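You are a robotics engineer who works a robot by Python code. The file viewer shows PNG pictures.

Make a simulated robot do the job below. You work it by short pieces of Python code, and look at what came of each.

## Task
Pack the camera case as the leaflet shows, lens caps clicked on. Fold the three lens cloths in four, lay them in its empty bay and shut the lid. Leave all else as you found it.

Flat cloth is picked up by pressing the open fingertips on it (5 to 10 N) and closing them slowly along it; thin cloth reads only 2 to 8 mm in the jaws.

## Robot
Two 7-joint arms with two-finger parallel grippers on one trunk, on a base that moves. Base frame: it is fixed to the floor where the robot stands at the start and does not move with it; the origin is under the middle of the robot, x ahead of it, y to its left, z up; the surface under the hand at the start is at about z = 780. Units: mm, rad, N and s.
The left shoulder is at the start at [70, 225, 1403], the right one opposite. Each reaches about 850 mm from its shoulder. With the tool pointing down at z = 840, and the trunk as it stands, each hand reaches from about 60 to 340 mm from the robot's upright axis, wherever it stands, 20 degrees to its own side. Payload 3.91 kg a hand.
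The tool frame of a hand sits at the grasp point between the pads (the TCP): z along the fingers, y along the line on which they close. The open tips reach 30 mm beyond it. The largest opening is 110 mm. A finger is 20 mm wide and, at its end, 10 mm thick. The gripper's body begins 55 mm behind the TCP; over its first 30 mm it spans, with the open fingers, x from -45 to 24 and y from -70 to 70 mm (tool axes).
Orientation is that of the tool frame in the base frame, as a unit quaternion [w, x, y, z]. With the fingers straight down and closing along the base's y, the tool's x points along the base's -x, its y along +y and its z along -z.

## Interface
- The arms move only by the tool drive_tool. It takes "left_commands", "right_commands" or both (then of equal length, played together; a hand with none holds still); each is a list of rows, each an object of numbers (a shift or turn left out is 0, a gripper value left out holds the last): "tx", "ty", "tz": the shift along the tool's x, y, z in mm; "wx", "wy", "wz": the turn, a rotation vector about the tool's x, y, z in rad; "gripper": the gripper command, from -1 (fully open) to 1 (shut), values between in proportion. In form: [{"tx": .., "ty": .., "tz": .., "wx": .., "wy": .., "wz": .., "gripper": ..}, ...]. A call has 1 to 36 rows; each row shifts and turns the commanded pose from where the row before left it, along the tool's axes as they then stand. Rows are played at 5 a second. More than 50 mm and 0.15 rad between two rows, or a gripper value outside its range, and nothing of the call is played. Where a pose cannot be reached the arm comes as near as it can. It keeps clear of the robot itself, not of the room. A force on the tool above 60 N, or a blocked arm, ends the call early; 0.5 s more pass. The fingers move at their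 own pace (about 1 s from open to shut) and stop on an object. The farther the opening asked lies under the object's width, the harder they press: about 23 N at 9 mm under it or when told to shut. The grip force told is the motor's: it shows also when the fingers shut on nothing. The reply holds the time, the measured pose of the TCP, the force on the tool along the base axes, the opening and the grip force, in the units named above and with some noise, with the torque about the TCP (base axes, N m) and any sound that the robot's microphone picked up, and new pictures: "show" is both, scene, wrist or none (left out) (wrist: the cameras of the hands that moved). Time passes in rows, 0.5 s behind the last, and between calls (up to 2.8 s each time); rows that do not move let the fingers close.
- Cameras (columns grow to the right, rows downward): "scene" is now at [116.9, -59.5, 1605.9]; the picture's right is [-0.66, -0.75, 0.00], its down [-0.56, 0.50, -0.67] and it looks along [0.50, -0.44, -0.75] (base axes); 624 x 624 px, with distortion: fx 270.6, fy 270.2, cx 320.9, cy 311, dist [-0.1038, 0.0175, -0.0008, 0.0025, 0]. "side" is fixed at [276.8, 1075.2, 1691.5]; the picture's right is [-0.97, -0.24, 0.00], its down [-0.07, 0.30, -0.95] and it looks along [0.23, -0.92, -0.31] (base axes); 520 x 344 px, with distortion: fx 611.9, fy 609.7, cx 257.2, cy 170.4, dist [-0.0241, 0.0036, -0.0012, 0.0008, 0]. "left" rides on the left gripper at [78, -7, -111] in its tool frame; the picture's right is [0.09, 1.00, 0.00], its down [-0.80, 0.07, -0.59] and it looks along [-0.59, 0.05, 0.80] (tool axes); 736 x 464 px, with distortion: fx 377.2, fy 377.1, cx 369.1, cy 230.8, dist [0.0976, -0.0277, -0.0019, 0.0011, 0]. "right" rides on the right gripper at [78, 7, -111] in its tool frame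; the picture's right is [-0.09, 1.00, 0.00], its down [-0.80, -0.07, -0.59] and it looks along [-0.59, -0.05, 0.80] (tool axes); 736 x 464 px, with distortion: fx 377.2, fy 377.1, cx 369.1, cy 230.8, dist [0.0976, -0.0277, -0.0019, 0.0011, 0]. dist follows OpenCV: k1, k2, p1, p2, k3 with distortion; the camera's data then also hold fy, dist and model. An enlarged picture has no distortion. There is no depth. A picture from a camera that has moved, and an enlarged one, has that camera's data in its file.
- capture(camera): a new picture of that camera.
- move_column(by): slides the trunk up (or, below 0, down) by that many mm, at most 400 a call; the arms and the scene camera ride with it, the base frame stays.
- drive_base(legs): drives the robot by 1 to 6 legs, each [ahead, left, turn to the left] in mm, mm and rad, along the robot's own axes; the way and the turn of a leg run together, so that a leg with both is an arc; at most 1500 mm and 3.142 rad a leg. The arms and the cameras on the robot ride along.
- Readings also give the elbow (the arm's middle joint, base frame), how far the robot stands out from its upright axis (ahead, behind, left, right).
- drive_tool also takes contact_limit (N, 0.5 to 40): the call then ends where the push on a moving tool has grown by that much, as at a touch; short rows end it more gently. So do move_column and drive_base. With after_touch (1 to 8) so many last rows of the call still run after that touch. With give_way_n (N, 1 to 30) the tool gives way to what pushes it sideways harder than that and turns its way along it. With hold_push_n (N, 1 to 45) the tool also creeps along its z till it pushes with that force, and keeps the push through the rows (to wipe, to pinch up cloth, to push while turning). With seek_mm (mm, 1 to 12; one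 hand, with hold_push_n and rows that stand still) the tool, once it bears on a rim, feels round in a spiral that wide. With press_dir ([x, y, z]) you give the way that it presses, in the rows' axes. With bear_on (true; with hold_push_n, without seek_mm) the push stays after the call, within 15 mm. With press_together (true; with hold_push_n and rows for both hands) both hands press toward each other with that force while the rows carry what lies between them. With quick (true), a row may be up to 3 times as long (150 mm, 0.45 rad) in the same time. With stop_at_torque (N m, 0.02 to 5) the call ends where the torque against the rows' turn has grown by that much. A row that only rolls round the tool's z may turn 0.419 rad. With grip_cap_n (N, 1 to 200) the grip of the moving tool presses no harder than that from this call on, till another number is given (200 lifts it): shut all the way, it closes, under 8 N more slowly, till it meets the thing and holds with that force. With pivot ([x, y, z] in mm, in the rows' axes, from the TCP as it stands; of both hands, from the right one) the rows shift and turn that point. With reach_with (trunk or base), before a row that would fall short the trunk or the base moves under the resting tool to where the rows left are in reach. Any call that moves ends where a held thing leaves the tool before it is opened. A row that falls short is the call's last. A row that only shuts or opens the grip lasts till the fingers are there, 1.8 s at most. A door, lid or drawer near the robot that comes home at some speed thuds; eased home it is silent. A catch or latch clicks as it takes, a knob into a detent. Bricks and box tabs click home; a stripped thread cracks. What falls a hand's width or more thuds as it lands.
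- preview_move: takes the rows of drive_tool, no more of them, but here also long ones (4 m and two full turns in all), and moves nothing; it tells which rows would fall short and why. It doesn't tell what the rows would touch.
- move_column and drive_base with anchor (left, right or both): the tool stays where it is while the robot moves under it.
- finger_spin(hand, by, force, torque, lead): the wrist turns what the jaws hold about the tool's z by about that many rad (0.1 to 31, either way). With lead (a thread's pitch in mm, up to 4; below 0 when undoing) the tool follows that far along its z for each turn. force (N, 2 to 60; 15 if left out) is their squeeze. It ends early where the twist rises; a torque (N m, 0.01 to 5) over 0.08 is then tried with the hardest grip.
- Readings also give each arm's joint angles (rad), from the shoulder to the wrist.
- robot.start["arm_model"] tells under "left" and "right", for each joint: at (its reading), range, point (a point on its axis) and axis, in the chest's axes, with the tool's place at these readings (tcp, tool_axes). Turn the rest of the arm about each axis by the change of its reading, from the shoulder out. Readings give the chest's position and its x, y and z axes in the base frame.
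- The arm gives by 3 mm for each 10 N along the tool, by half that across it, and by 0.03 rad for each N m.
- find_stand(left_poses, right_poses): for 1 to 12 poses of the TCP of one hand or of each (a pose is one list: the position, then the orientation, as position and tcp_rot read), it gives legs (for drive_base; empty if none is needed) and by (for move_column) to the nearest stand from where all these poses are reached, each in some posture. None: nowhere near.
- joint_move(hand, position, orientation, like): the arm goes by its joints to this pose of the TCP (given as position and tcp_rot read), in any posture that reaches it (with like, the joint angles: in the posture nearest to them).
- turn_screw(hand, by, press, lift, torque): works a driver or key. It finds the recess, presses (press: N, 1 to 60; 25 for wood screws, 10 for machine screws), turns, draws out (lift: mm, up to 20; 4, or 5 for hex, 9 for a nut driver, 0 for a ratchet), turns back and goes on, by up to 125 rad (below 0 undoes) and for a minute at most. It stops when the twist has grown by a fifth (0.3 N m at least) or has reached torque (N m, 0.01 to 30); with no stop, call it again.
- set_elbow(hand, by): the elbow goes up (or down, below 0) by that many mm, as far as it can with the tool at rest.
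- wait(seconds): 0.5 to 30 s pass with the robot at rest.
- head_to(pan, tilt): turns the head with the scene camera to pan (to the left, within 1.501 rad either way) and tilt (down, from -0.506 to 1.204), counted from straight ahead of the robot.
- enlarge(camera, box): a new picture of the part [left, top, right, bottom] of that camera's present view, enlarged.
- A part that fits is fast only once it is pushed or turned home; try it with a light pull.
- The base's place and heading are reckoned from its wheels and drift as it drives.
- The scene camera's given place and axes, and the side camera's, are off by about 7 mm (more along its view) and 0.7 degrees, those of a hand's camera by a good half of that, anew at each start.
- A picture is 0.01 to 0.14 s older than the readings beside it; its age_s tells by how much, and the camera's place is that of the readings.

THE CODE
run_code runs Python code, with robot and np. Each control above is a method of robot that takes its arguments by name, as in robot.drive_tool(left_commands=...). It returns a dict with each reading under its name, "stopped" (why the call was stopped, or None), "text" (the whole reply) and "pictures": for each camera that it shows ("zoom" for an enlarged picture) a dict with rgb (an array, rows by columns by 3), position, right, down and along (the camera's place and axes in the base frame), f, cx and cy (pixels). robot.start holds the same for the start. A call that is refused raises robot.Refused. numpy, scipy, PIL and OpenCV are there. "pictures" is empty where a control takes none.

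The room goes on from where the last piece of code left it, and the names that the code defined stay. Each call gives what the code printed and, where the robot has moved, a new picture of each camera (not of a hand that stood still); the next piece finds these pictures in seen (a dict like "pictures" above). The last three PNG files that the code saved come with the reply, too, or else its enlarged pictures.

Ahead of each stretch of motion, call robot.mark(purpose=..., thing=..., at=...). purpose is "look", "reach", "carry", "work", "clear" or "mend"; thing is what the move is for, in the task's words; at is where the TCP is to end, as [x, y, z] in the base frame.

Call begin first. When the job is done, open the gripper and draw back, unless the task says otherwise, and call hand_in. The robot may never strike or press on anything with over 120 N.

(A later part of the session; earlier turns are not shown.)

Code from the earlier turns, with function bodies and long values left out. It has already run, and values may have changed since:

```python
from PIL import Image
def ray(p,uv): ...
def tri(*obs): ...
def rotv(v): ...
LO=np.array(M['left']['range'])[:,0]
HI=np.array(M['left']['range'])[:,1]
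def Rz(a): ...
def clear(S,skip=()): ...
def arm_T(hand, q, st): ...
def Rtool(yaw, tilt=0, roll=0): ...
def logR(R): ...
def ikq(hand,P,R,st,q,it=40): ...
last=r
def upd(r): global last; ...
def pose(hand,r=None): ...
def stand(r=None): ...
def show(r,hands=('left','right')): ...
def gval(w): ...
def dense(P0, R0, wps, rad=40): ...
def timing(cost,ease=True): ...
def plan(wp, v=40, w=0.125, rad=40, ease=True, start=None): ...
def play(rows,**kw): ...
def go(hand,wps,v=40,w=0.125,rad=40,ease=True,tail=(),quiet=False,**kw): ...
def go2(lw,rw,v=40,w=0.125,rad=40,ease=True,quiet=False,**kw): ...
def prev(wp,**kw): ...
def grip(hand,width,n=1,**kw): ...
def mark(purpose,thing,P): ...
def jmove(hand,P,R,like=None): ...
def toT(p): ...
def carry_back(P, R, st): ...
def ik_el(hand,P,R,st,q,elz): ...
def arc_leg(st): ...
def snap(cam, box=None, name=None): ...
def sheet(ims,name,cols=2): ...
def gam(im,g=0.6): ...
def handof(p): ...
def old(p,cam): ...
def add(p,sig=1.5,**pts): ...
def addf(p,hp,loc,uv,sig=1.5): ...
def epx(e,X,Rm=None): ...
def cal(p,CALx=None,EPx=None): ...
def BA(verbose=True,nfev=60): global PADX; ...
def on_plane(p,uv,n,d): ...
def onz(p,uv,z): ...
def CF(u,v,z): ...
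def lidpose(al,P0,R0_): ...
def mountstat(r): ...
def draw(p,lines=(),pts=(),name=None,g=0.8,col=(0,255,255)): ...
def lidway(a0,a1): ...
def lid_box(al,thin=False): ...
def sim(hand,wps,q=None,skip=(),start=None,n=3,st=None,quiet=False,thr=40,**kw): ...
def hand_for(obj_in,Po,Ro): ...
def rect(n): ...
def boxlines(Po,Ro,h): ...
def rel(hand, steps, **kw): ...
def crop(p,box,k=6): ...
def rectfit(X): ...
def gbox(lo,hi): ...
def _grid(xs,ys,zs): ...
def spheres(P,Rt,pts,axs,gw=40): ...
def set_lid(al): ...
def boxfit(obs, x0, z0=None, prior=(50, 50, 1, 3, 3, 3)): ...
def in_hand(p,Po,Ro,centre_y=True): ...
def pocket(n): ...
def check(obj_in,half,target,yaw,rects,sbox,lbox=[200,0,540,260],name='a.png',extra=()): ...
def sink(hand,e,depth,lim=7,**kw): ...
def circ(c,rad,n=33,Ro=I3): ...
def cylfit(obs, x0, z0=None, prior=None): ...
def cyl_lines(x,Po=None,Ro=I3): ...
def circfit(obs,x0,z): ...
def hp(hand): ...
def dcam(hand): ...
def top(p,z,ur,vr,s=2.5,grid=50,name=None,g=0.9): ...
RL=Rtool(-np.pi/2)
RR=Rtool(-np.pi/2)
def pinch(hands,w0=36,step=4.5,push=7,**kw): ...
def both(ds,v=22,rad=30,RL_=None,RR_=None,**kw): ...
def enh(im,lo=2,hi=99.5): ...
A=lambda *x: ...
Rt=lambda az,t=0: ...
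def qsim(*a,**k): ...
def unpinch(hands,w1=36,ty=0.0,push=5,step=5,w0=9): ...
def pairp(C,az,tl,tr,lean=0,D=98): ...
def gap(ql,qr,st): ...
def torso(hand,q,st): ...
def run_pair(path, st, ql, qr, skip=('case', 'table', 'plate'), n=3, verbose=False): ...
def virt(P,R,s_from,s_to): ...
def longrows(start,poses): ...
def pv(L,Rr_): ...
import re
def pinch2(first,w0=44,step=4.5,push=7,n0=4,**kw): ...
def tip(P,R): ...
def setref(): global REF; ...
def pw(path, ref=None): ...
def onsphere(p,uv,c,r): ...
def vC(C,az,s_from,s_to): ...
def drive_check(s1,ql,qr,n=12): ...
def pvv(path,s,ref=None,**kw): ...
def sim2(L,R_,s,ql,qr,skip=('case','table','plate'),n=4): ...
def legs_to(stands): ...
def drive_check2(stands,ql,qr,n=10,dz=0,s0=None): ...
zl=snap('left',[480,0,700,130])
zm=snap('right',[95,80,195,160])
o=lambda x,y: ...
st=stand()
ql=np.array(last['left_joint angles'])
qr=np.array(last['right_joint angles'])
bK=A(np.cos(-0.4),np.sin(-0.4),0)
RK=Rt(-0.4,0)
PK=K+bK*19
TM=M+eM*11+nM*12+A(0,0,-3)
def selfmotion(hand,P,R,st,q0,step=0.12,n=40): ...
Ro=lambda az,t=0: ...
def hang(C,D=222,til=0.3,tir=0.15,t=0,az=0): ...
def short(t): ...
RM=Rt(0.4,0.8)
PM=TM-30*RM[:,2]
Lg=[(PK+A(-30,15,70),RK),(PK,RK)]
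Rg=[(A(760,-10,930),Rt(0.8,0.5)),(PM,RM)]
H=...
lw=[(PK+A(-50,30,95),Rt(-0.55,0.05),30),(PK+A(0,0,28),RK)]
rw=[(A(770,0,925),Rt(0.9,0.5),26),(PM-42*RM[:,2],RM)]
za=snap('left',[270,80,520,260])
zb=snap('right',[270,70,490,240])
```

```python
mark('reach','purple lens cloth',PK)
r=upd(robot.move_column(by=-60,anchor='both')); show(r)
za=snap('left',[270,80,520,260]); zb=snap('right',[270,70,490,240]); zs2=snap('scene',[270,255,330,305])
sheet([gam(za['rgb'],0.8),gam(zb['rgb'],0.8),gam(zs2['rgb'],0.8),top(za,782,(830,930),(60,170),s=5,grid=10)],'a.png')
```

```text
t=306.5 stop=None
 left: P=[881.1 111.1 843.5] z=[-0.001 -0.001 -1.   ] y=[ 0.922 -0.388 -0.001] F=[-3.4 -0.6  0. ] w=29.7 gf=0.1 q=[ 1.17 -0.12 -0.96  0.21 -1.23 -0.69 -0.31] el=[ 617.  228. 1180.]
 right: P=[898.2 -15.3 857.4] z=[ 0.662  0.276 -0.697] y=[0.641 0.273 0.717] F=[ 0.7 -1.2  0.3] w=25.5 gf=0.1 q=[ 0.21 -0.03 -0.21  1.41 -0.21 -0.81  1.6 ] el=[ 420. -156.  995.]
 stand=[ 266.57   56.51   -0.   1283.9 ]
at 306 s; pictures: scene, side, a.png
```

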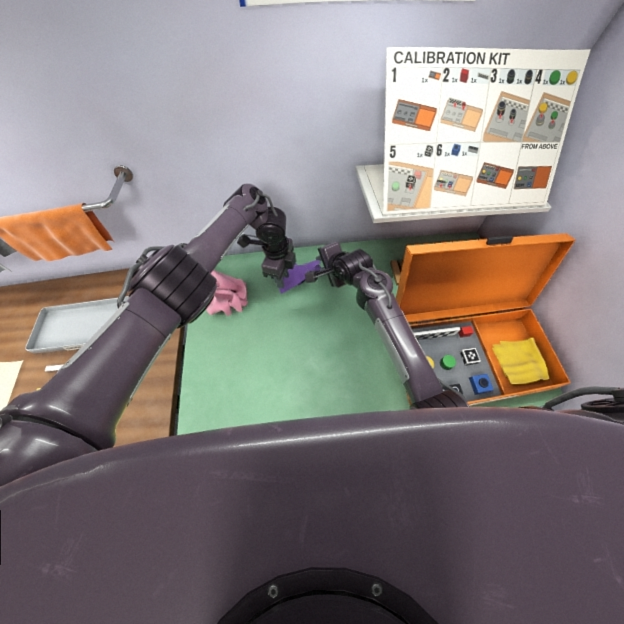

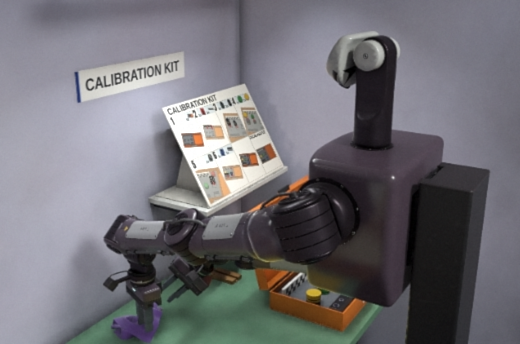

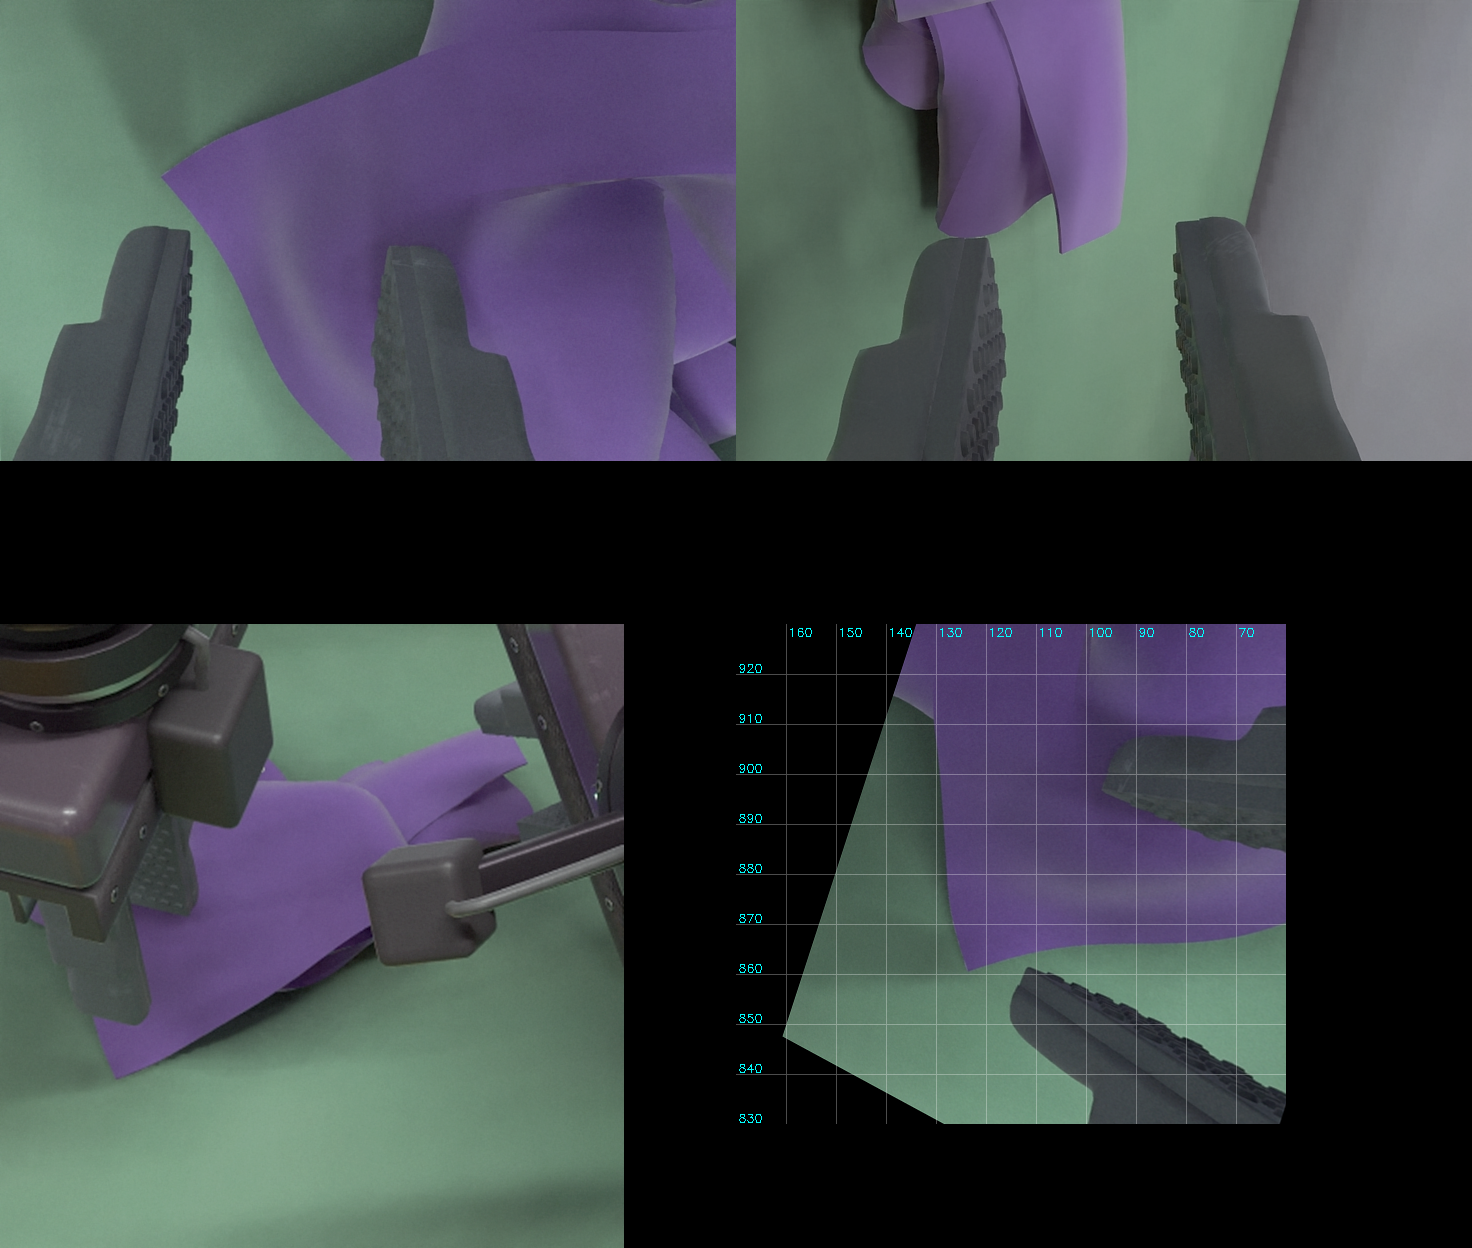

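```python
Mc,er=tri((cal(zb),(1061-736,253)),(cal(zs2),(526,763-624)),(cal(zm),(899-736,859-624)),(cal(zl),(1374-736,351))); print(Mc,er)
P_,R_=pose('right'); Tp=tip(P_,R_)
print('M in tool (from tip)',(R_.T@(Mc-Tp)).round(1))
M2,er=tri((cal(zb),(1117-736,227)),(cal(zm),(915-736,922-624)),(cal(zl),(1438-736,266))); print(M2,er,(R_.T@(M2-Tp)).round(1))
for uv in [(1052-736,185),(1040-736,145),(1022-736,85)]:
    o_,d_=ray(cal(zb),uv); 
    # nearest to the edge as seen in zm
    best=min(((max(tri((cal(zb),uv),(cal(zm),(x-736,y-624)))[1]),x,y) for x,y in zip(np.linspace(899,1195,60),np.interp(np.linspace(899,1195,60),[899,940,990,1060,1130,1195],[859,873,887,901,913,918]))))
    E=tri((cal(zb),uv),(cal(zm),(best[1]-736,best[2]-624)))[0]; print(E,(R_.T@(E-Tp)).round(1),round(best[0],2))
Lb,er=tri((cal(zb),(940-736,228)),(cal(zm),(988-736,726-624))); print('lobe',Lb,er,(R_.T@(Lb-Tp)).round(1))
```

```text
[942.3  -9.5 807.1] [1.2, 1.1, 0.0, 0.1]
M in tool (from tip) [-11.6  -6.2  35.9]
[963.1  -6.  801.1] [0.8, 1.1, 0.8] [-16.4   3.8  54.8]
[932.7   2.4 809.8] [ 3.1 -7.2 30.9] 0.0
[928.    8.8 809.9] [10.8 -8.4 29.5] 0.0
[922.5  17.5 809.1] [ 21.  -10.1  28.8] 0.1
lobe [929.6 -10.4 786.4] [0.6, 0.6] [ -7.4 -29.4  41.6]
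at 306 s; pictures: none, as the robot has not moved
```

```python
Pg=P_+R_@A(-4,-3,44.5)
mark('reach','purple lens cloth',Pg)
r=go('right',[(P_+R_@A(-3.5,-3,20),R_),(Pg,R_)],v=12,tail=[dict(gripper=1.0),{}])
zb=snap('right',[270,70,490,240]); zs2=snap('scene',[280,240,350,305])
sheet([gam(zb['rgb'],0.8),gam(zs2['rgb'],0.8)],'a.png')
```

```text
t=308.8 stop=None
 right: P=[927.8  -6.8 823.9] z=[ 0.66   0.275 -0.699] y=[0.644 0.273 0.715] F=[ 1.3 -1.   1.3] w=1.8 gf=23.1 q=[ 0.32 -0.05 -0.21  1.17 -0.18 -0.69  1.57] el=[ 453. -148. 1006.]
 stand=[ 266.57   56.51   -0.   1283.9 ] right joints allow a turn about the tool's z of: [0.175, -6.283]
at 309 s; pictures: scene, right, side, a.png
```

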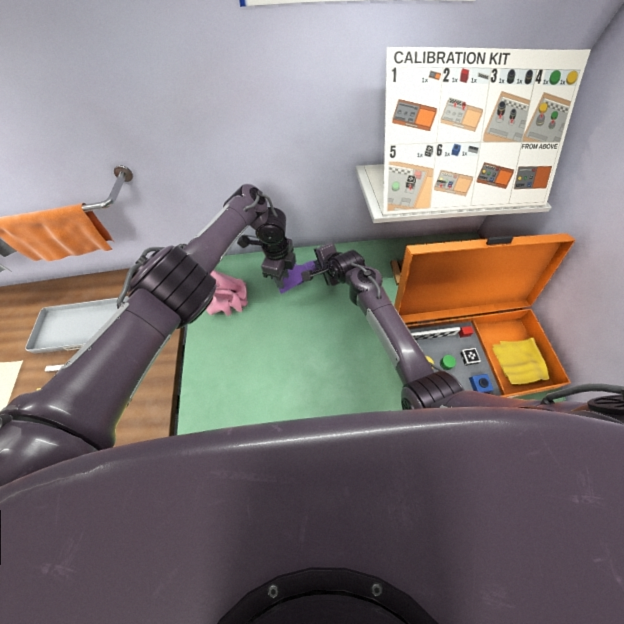

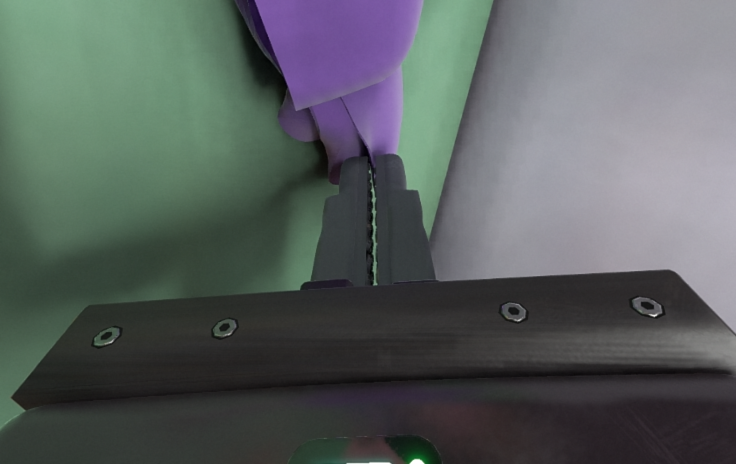

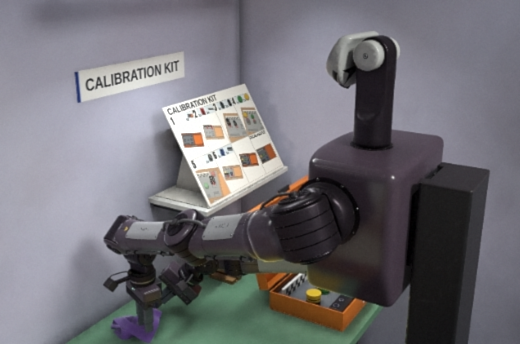

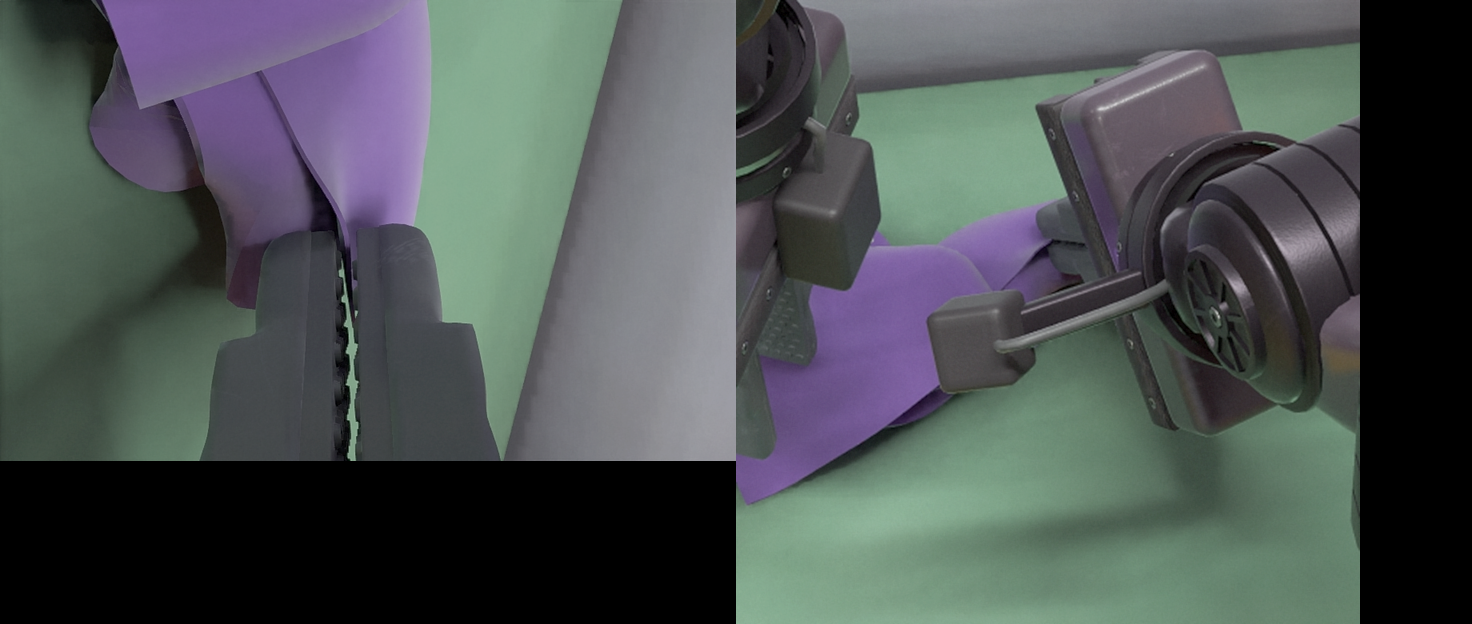

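```python
K=A(861,123.3,782); PK=K+bK*12.5; PK[2]=815
mark('reach','purple lens cloth',PK)
r=go('left',[(PK+A(0,0,18),RK),(PK,RK)],v=10,rad=6)
za=snap('left',[270,100,480,240]); zs2=snap('scene',[262,255,312,305])
sheet([gam(za['rgb'],0.8),gam(zs2['rgb'],0.8)],'a.png')
```

```text
t=311.0 stop=None
 left: P=[870.1 120.2 815.7] z=[ 0.002  0.004 -1.   ] y=[ 0.921 -0.39  -0.   ] F=[-0.9 -0.2  1.3] w=29.7 gf=0.0 q=[ 1.08 -0.07 -0.95  0.32 -1.19 -0.72 -0.31] el=[ 609.  246. 1156.]
 stand=[ 266.57   56.51   -0.   1284.8 ] left joints allow a turn about the tool's z of: [3.665, -4.887]
at 311 s; pictures: scene, left, side, a.png
```

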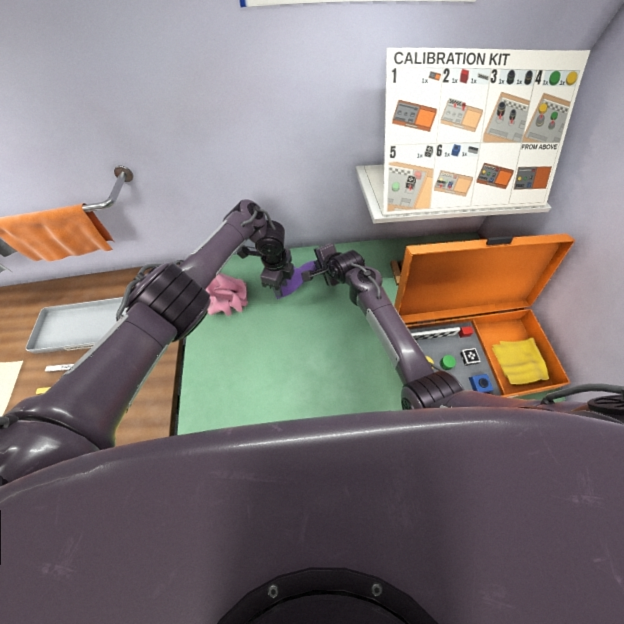

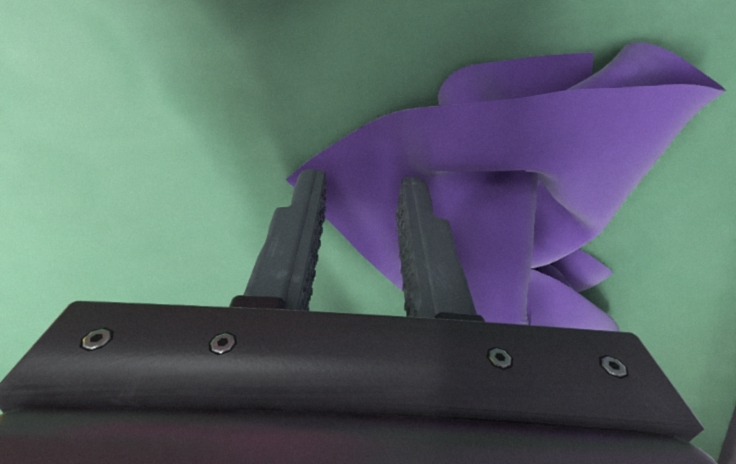

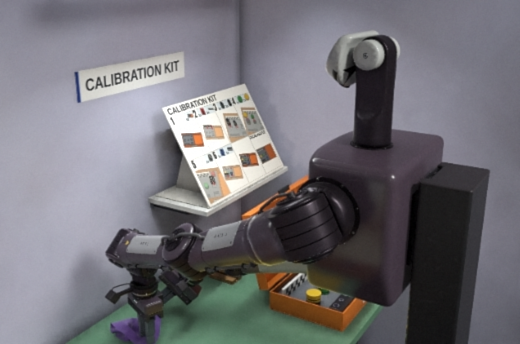

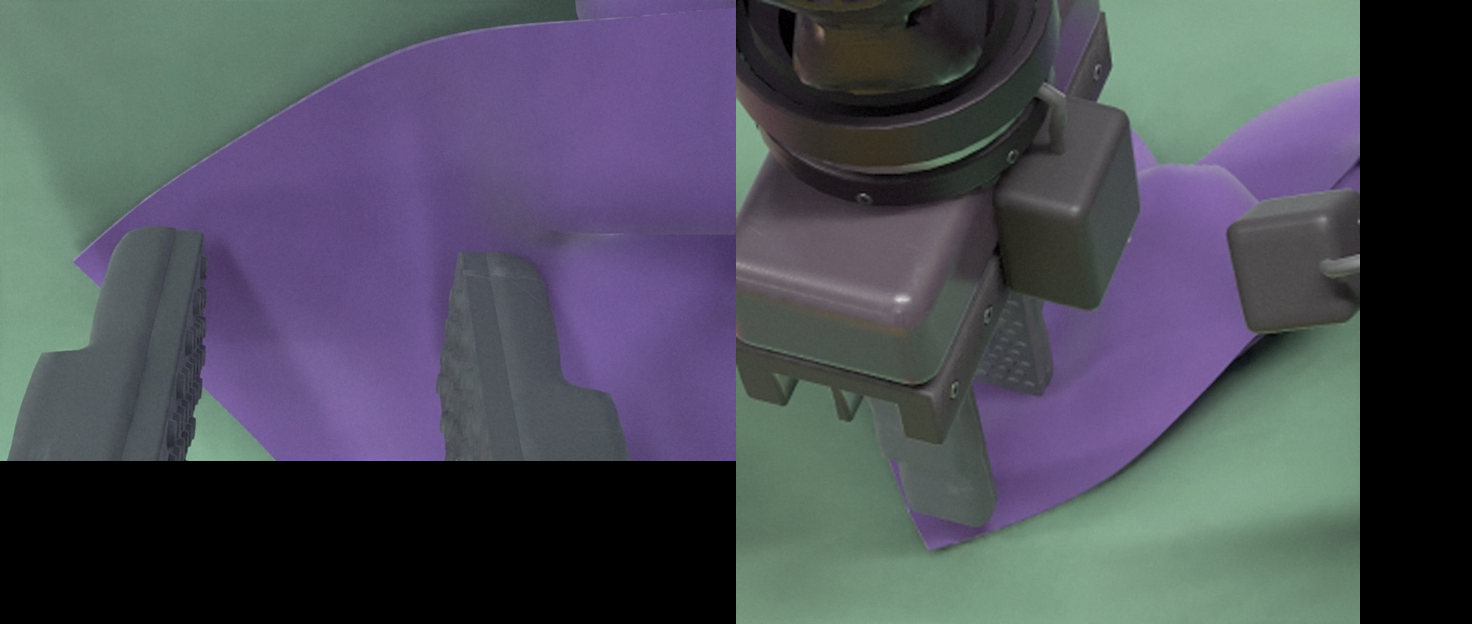

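```python
mark('work','purple lens cloth',PK-A(0,0,4))
r=pinch2({'left':-3*bK+A(0,0,-2)},w0=30,n0=3)
za=snap('left',[270,100,480,240]); Image.fromarray(gam(za['rgb'],0.8)).save('a.png')
```

```text
t=313.9 stop=None
 left: P=[869.  120.2 811.9] z=[ 0.004  0.001 -1.   ] y=[ 0.919 -0.394  0.003] F=[-2.4 -0.9  7.7] w=0.0 gf=18.0 q=[ 1.08 -0.06 -0.96  0.33 -1.18 -0.72 -0.32] el=[ 609.  246. 1153.]
 stand=[ 266.57   56.51   -0.   1284.8 ] left joints allow a turn about the tool's z of: [3.665, -4.887]
at 314 s; pictures: scene, left, side, a.png
```

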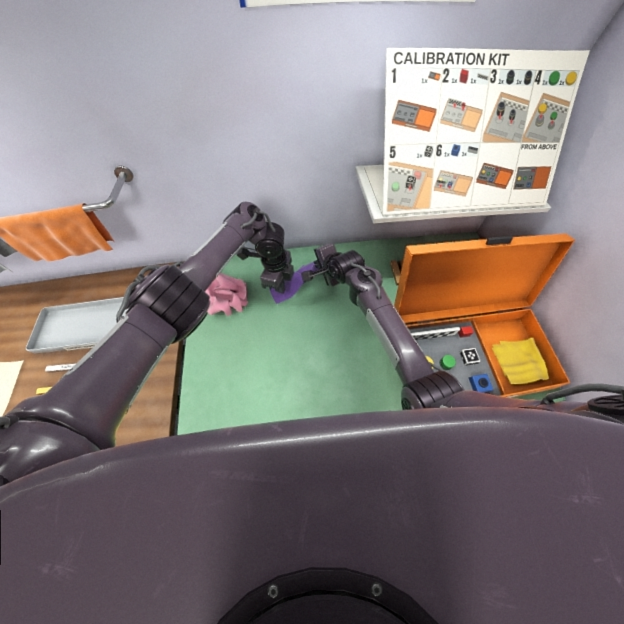

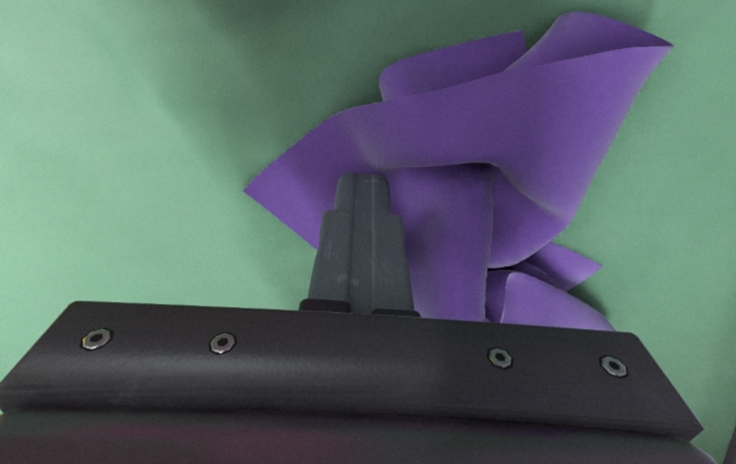

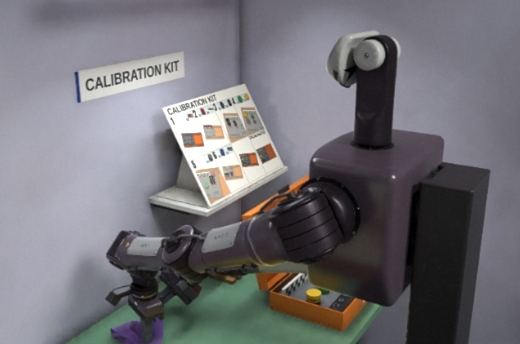

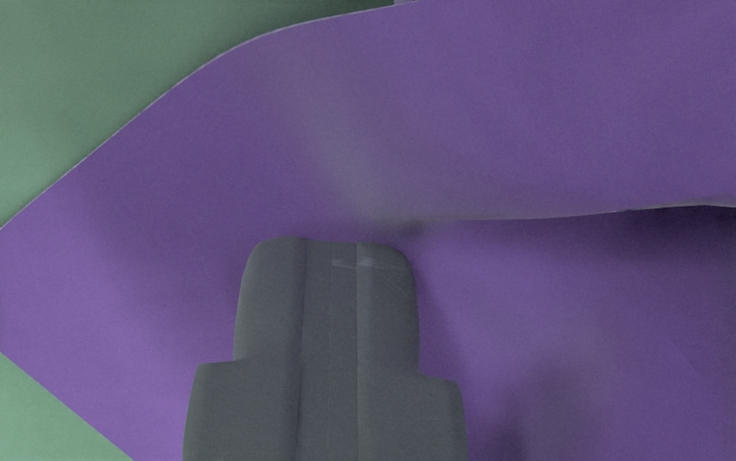

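```python
a=snap('left'); zs2=snap('scene',[258,258,308,308])
Kn=onz(a,(244,190),782); print(Kn, pose('left')[1].T@(Kn-tip(*pose('left'))))
sheet([top(a,782,(810,930),(60,190),s=4.5,grid=10),gam(zs2['rgb'],0.8)],'a.png')
```

```text
[824.  137.8 782. ] [ -1.69591827 -48.42210374  -0.27292012]
at 314 s; pictures: a.png
```

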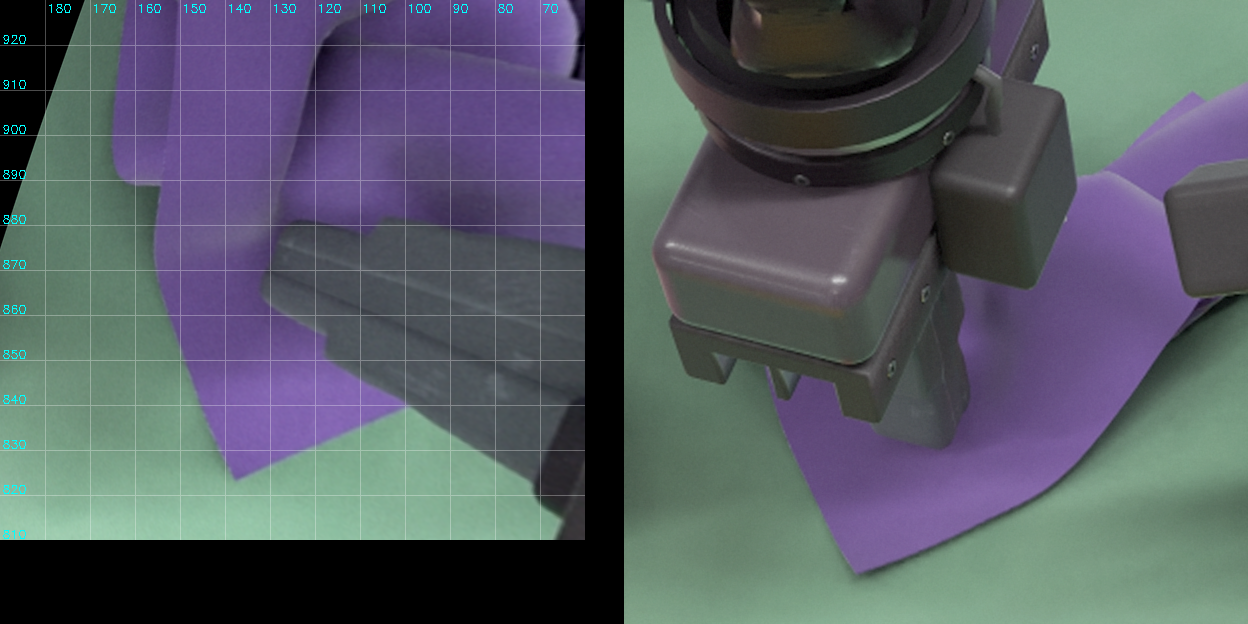

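```python
P_,R_=pose('left'); PK=Kn+bK*21.5; PK[2]=814
mark('mend','purple lens cloth',PK)
r=go('left',[(P_+A(0,0,10),RK),(PK+A(0,0,9),RK,28),(PK,RK)],v=12,rad=5)
a=snap('left'); Kn2=onz(a,(244,190),782)
za=snap('left',[270,100,480,240]); Image.fromarray(gam(za['rgb'],0.8)).save('a.png')
```

```text
t=315.8 stop=None
 left: P=[842.9 130.5 811.8] z=[-0.004  0.002 -1.   ] y=[ 0.923 -0.386 -0.004] F=[-2.1  0.2 -0.3] w=28.0 gf=0.0 q=[ 0.98  0.07 -0.97  0.63 -1.31 -0.75 -0.13] el=[ 596.  286. 1128.]
 stand=[ 266.57   56.51   -0.   1284.8 ] left joints allow a turn about the tool's z of: [3.84, -5.061]
at 316 s; pictures: scene, left, side, a.png
```

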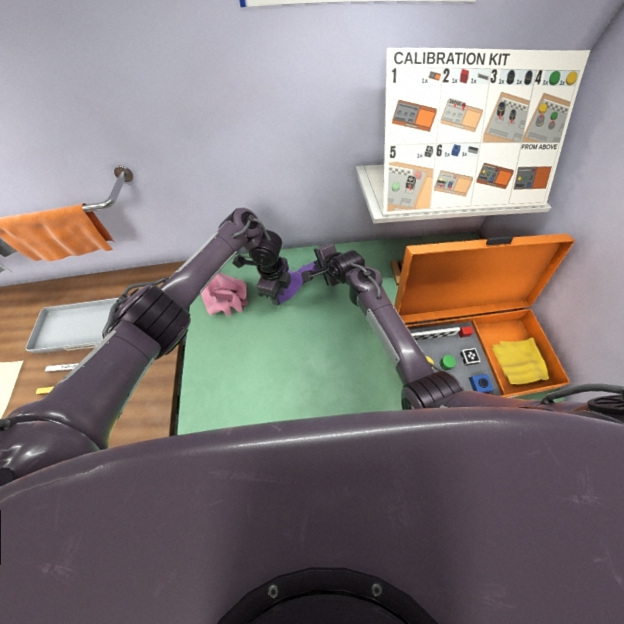

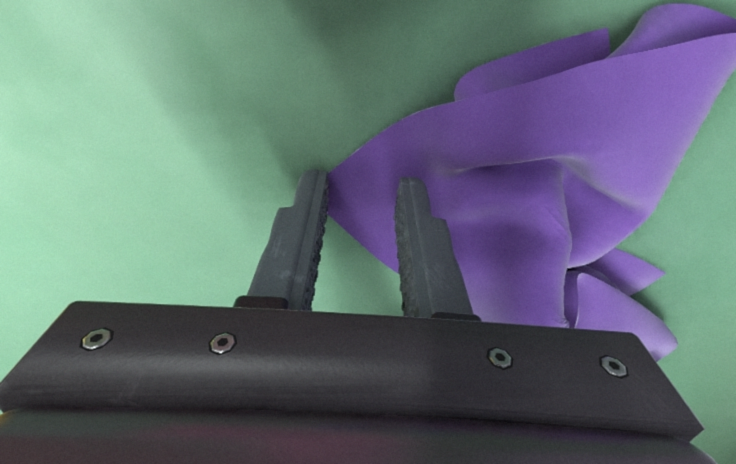

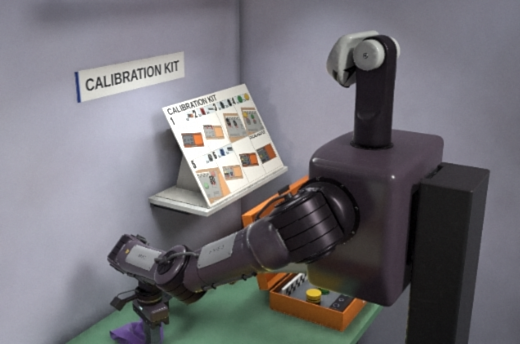

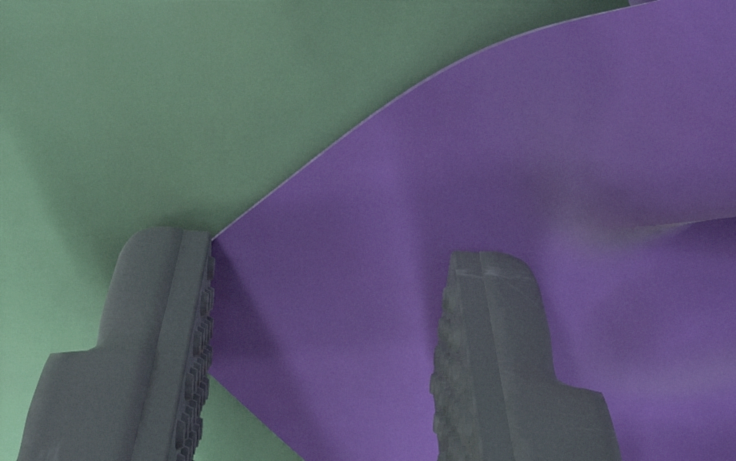

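```python
mark('mend','purple lens cloth',PK-A(0,0,3))
P_,R_=pose('left'); aa=R_.T@(np.cross(bK,[0,0,1.])*0.005); print((rotv(R_@aa)@R_)[:,1])
rows=[dict(ty=2.0,wx=float(aa[0]),wy=float(aa[1]),wz=float(aa[2])),{},{},{}]+[dict(gripper=gval(w)) for w in (24,20,16,12)]+[dict(gripper=1.0),{},{}]
r=upd(robot.drive_tool(left_commands=rows,hold_push_n=8)); show(r,('left',))
za=snap('left',[270,100,480,240]); Image.fromarray(gam(za['rgb'],0.8)).save('a.png')
```

```text
[ 0.92256456 -0.3858424   0.00053008]
t=319.7 stop=None
 left: P=[844.9 128.9 811.2] z=[ 0.007  0.001 -1.   ] y=[ 0.922 -0.388  0.006] F=[-3.5 -1.4  5.7] w=0.0 gf=18.7 q=[ 0.98  0.07 -0.97  0.62 -1.29 -0.75 -0.14] el=[ 596.  286. 1128.]
 stand=[ 266.57   56.51   -0.   1284.8 ] left joints allow a turn about the tool's z of: [3.84, -4.887]
at 320 s; pictures: scene, left, side, a.png
```

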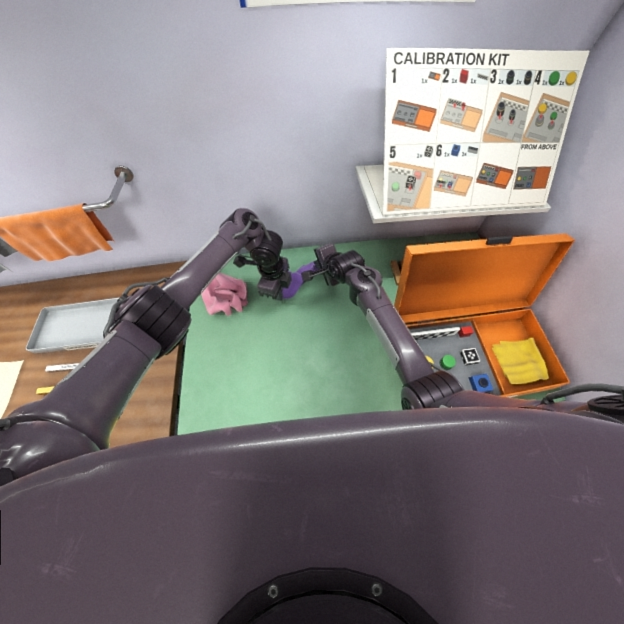

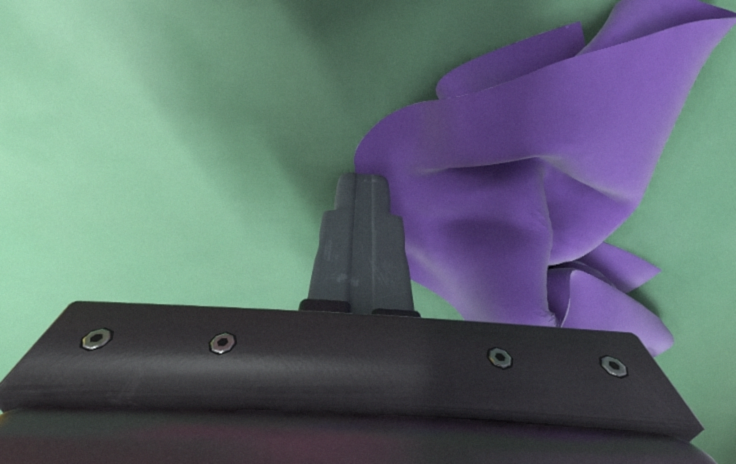

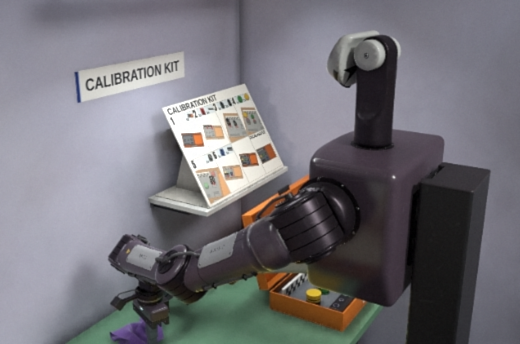

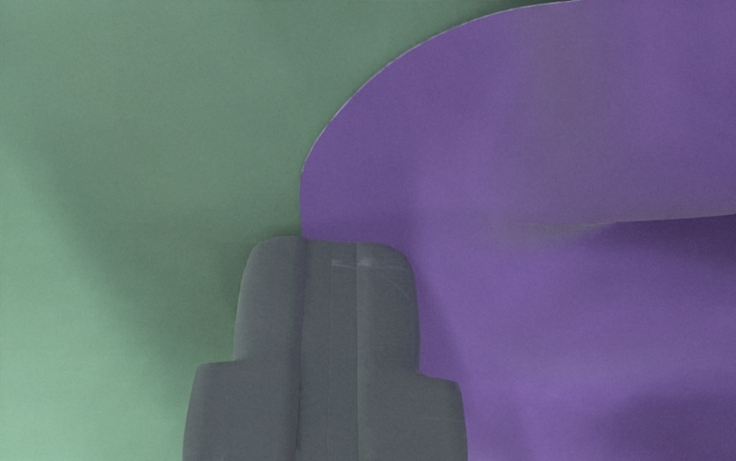

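```python
st=stand(); ql=np.array(last['left_joint angles']); qr=np.array(last['right_joint angles'])
Pl,Rl=pose('left'); Pr,Rr=pose('right')
RLh=rotv([-np.pi/2,0,0])@RL
for dz in (60,100):
  for t in (1.0,1.3):
    s=(st[0],st[1],st[2],st[3]+dz); Rh=Rt(0.35,t)
    L=[(A(790,190,900+dz),rotv([-0.5,0,0])@RL),(A(745,265,930),RLh)]
    R_=[(A(860,10,900+dz),Rt(0.35,0.9)),(A(770,40,1150)-30*Rh[:,2],Rh)]
    print(dz,t,short(pv([virt(*x,s,st) for x in L],[virt(*x,s,st) for x in R_])),sim2(L,R_,s,ql,qr,skip=('table','plate')))
```

```text
60 1.0 every row is in reach {'jm': 0.0, 'err': 1, 'lelv': 325, 'lq4': 0.6, 'relv': -236, 'rq4': 2.3}
60 1.3 every row is in reach {'jm': 0.0, 'err': 1, 'lelv': 325, 'lq4': 0.6, 'relv': -183, 'rq4': 2.32}
100 1.0 every row is in reach {'jm': 0.0, 'err': 1, 'lelv': 325, 'lq4': 0.32, 'relv': -221, 'rq4': 2.26}
100 1.3 every row is in reach {'jm': 0.0, 'err': 1, 'lelv': 325, 'lq4': 0.32, 'relv': -185, 'rq4': 2.25}
at 320 s; pictures: scene, side
```

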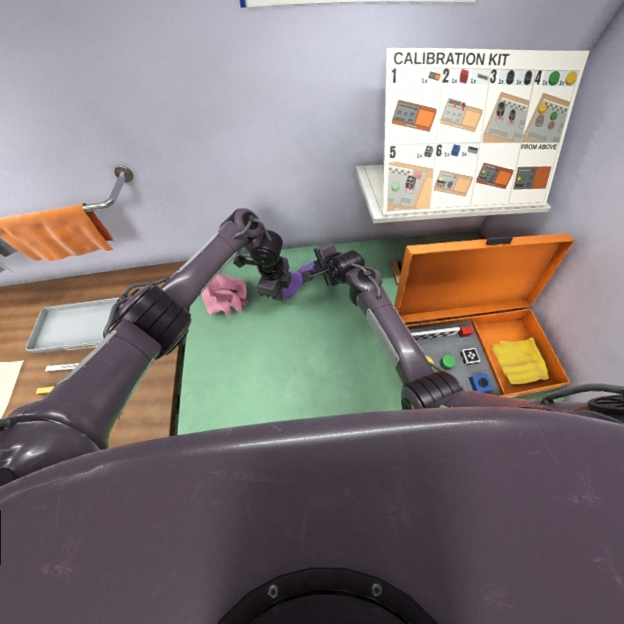

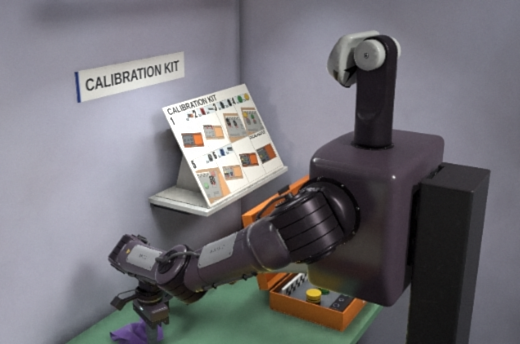

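```python
RLk=Rtool(-0.95,1.05); Rh=Rt(0.35,1.1)
mark('mend','purple lens cloth',(745,30,1160))
r=upd(robot.move_column(by=60)); Pl,Rl=pose('left'); Pr,Rr=pose('right')
lw=[(A(790,190,915),Rtool(-1.55,0.3),30),(A(700,235,935),Rtool(-1.1,0.8)),(A(660,215,935),RLk)]
rw=[(Pr+A(-25,5,70),Rr),(A(820,25,1090),Rt(0.35,1.0)),(A(775,40,1150)-30*Rh[:,2],Rh)]
prev({'left':lw,'right':rw},v=30); print(sim2(lw,rw,stand(),np.array(last['left_joint angles']),np.array(last['right_joint angles']),skip=('table','plate')))
```

```text
15 rows: every row is in reach
{'jm': 0.0, 'err': 1, 'lelv': 318, 'lq4': 1.96, 'relv': -241, 'rq4': 2.31}
at 321 s; pictures: scene, right, left, side
```

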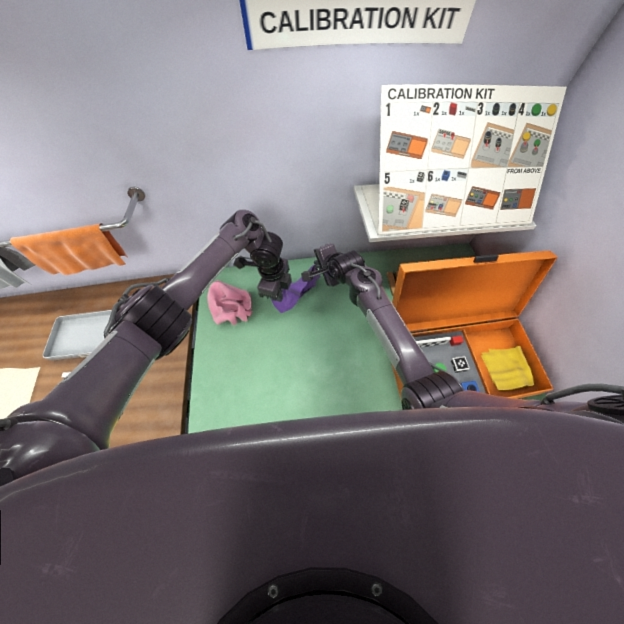

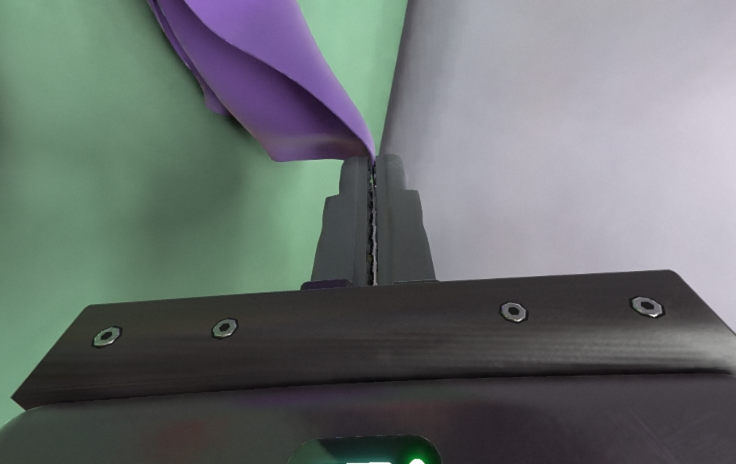

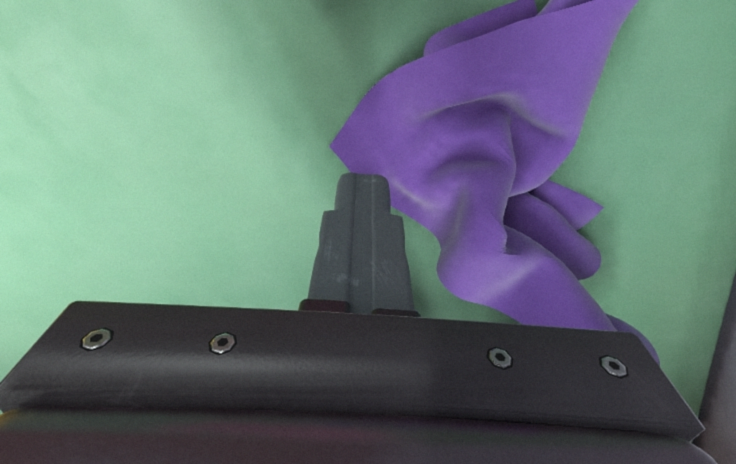

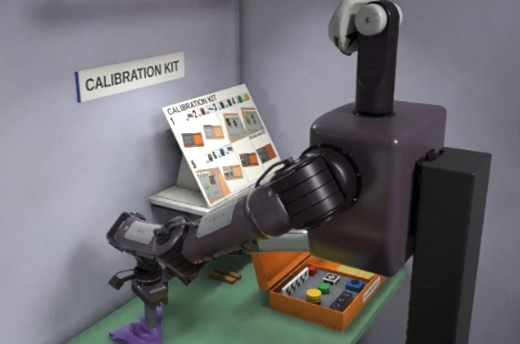

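```python
r=go2(lw,rw,v=28)
a=snap('left'); zs=snap('scene',[240,220,370,370]); zd=snap('side',[110,230,270,344])
sheet([gam(zs['rgb'],0.8),gam(zd['rgb'],0.8)],'a.png')
```

```text
t=325.2 stop=None
 left: P=[658.3 214.3 935.5] z=[ 0.506 -0.705 -0.498] y=[ 0.812  0.583 -0.001] F=[-4.   4.2 -0.3] w=30.1 gf=0.1 q=[-0.36  1.04 -0.38  2.01 -0.32  0.06  0.57] el=[ 303.  537. 1191.]
 right: P=[ 747.9   27.9 1163.7] z=[ 0.837  0.311 -0.451] y=[0.422 0.157 0.893] F=[ 1.  -2.2  2.2] w=1.8 gf=22.6 q=[ 0.09  0.31 -0.73  2.34  0.47 -1.15  1.57] el=[ 380. -246. 1057.]
 stand=[ 266.57   56.51   -0.   1344.4 ] left joints allow a turn about the tool's z of: [3.665, -2.793] right joints allow a turn about the tool's z of: [0.698, -6.283]
at 326 s; pictures: scene, right, left, side, a.png
```

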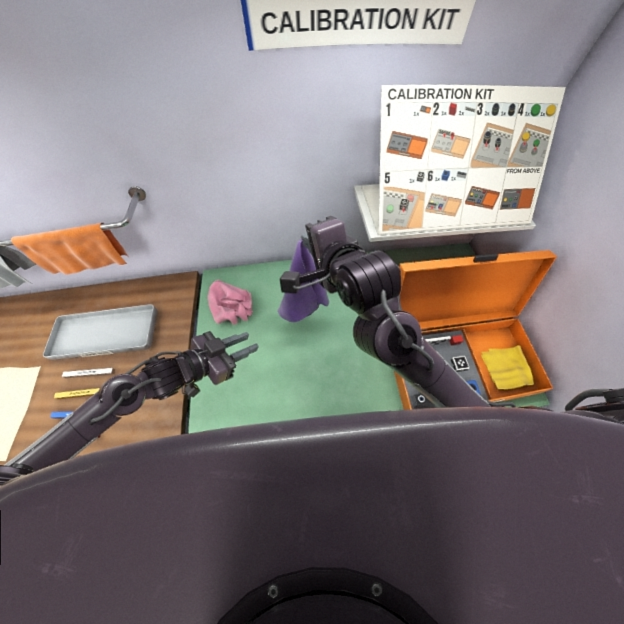

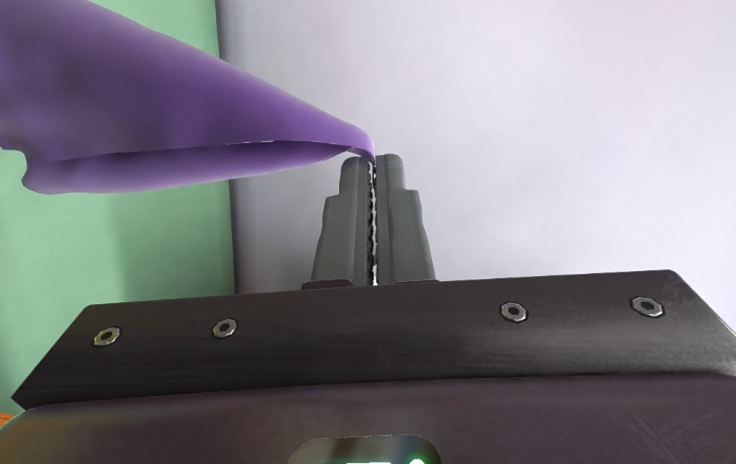

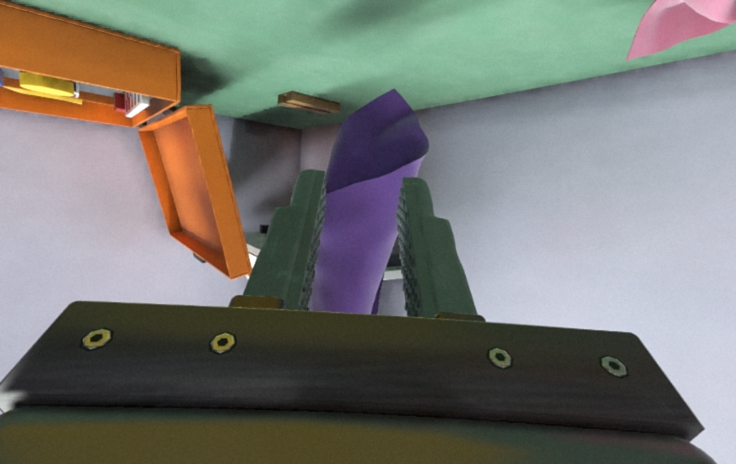

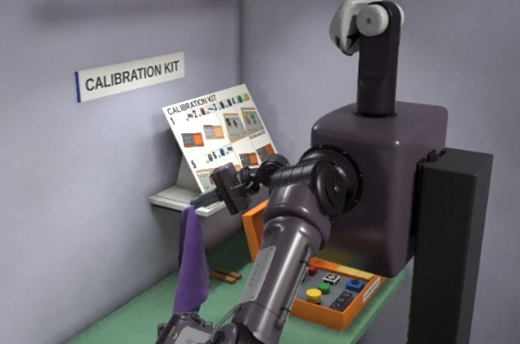

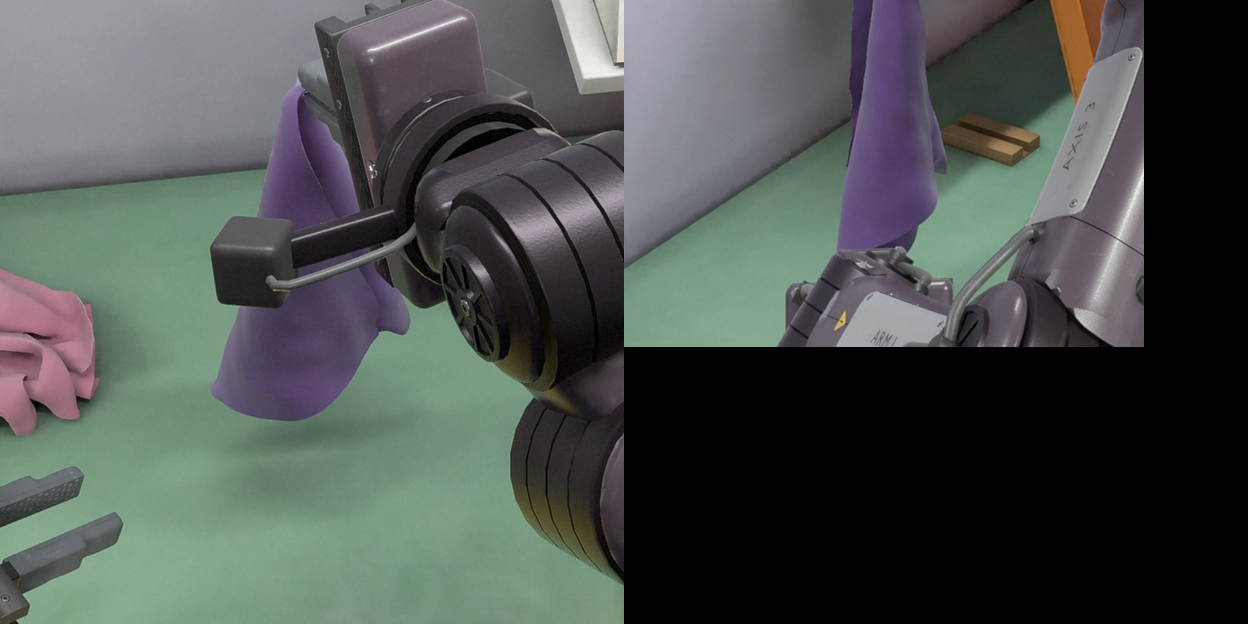

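```python
z1=snap('left',[300,70,460,230]); z2=snap('right',[0,60,200,220]); z3=snap('scene',[275,270,340,335]); z4=snap('side',[160,200,230,320])
sheet([gam(z1['rgb'],0.6),gam(z2['rgb'],0.6),gam(z3['rgb'],0.7),gam(z4['rgb'],0.7)],'a.png')
```

```text
at 331 s; pictures: a.png
```

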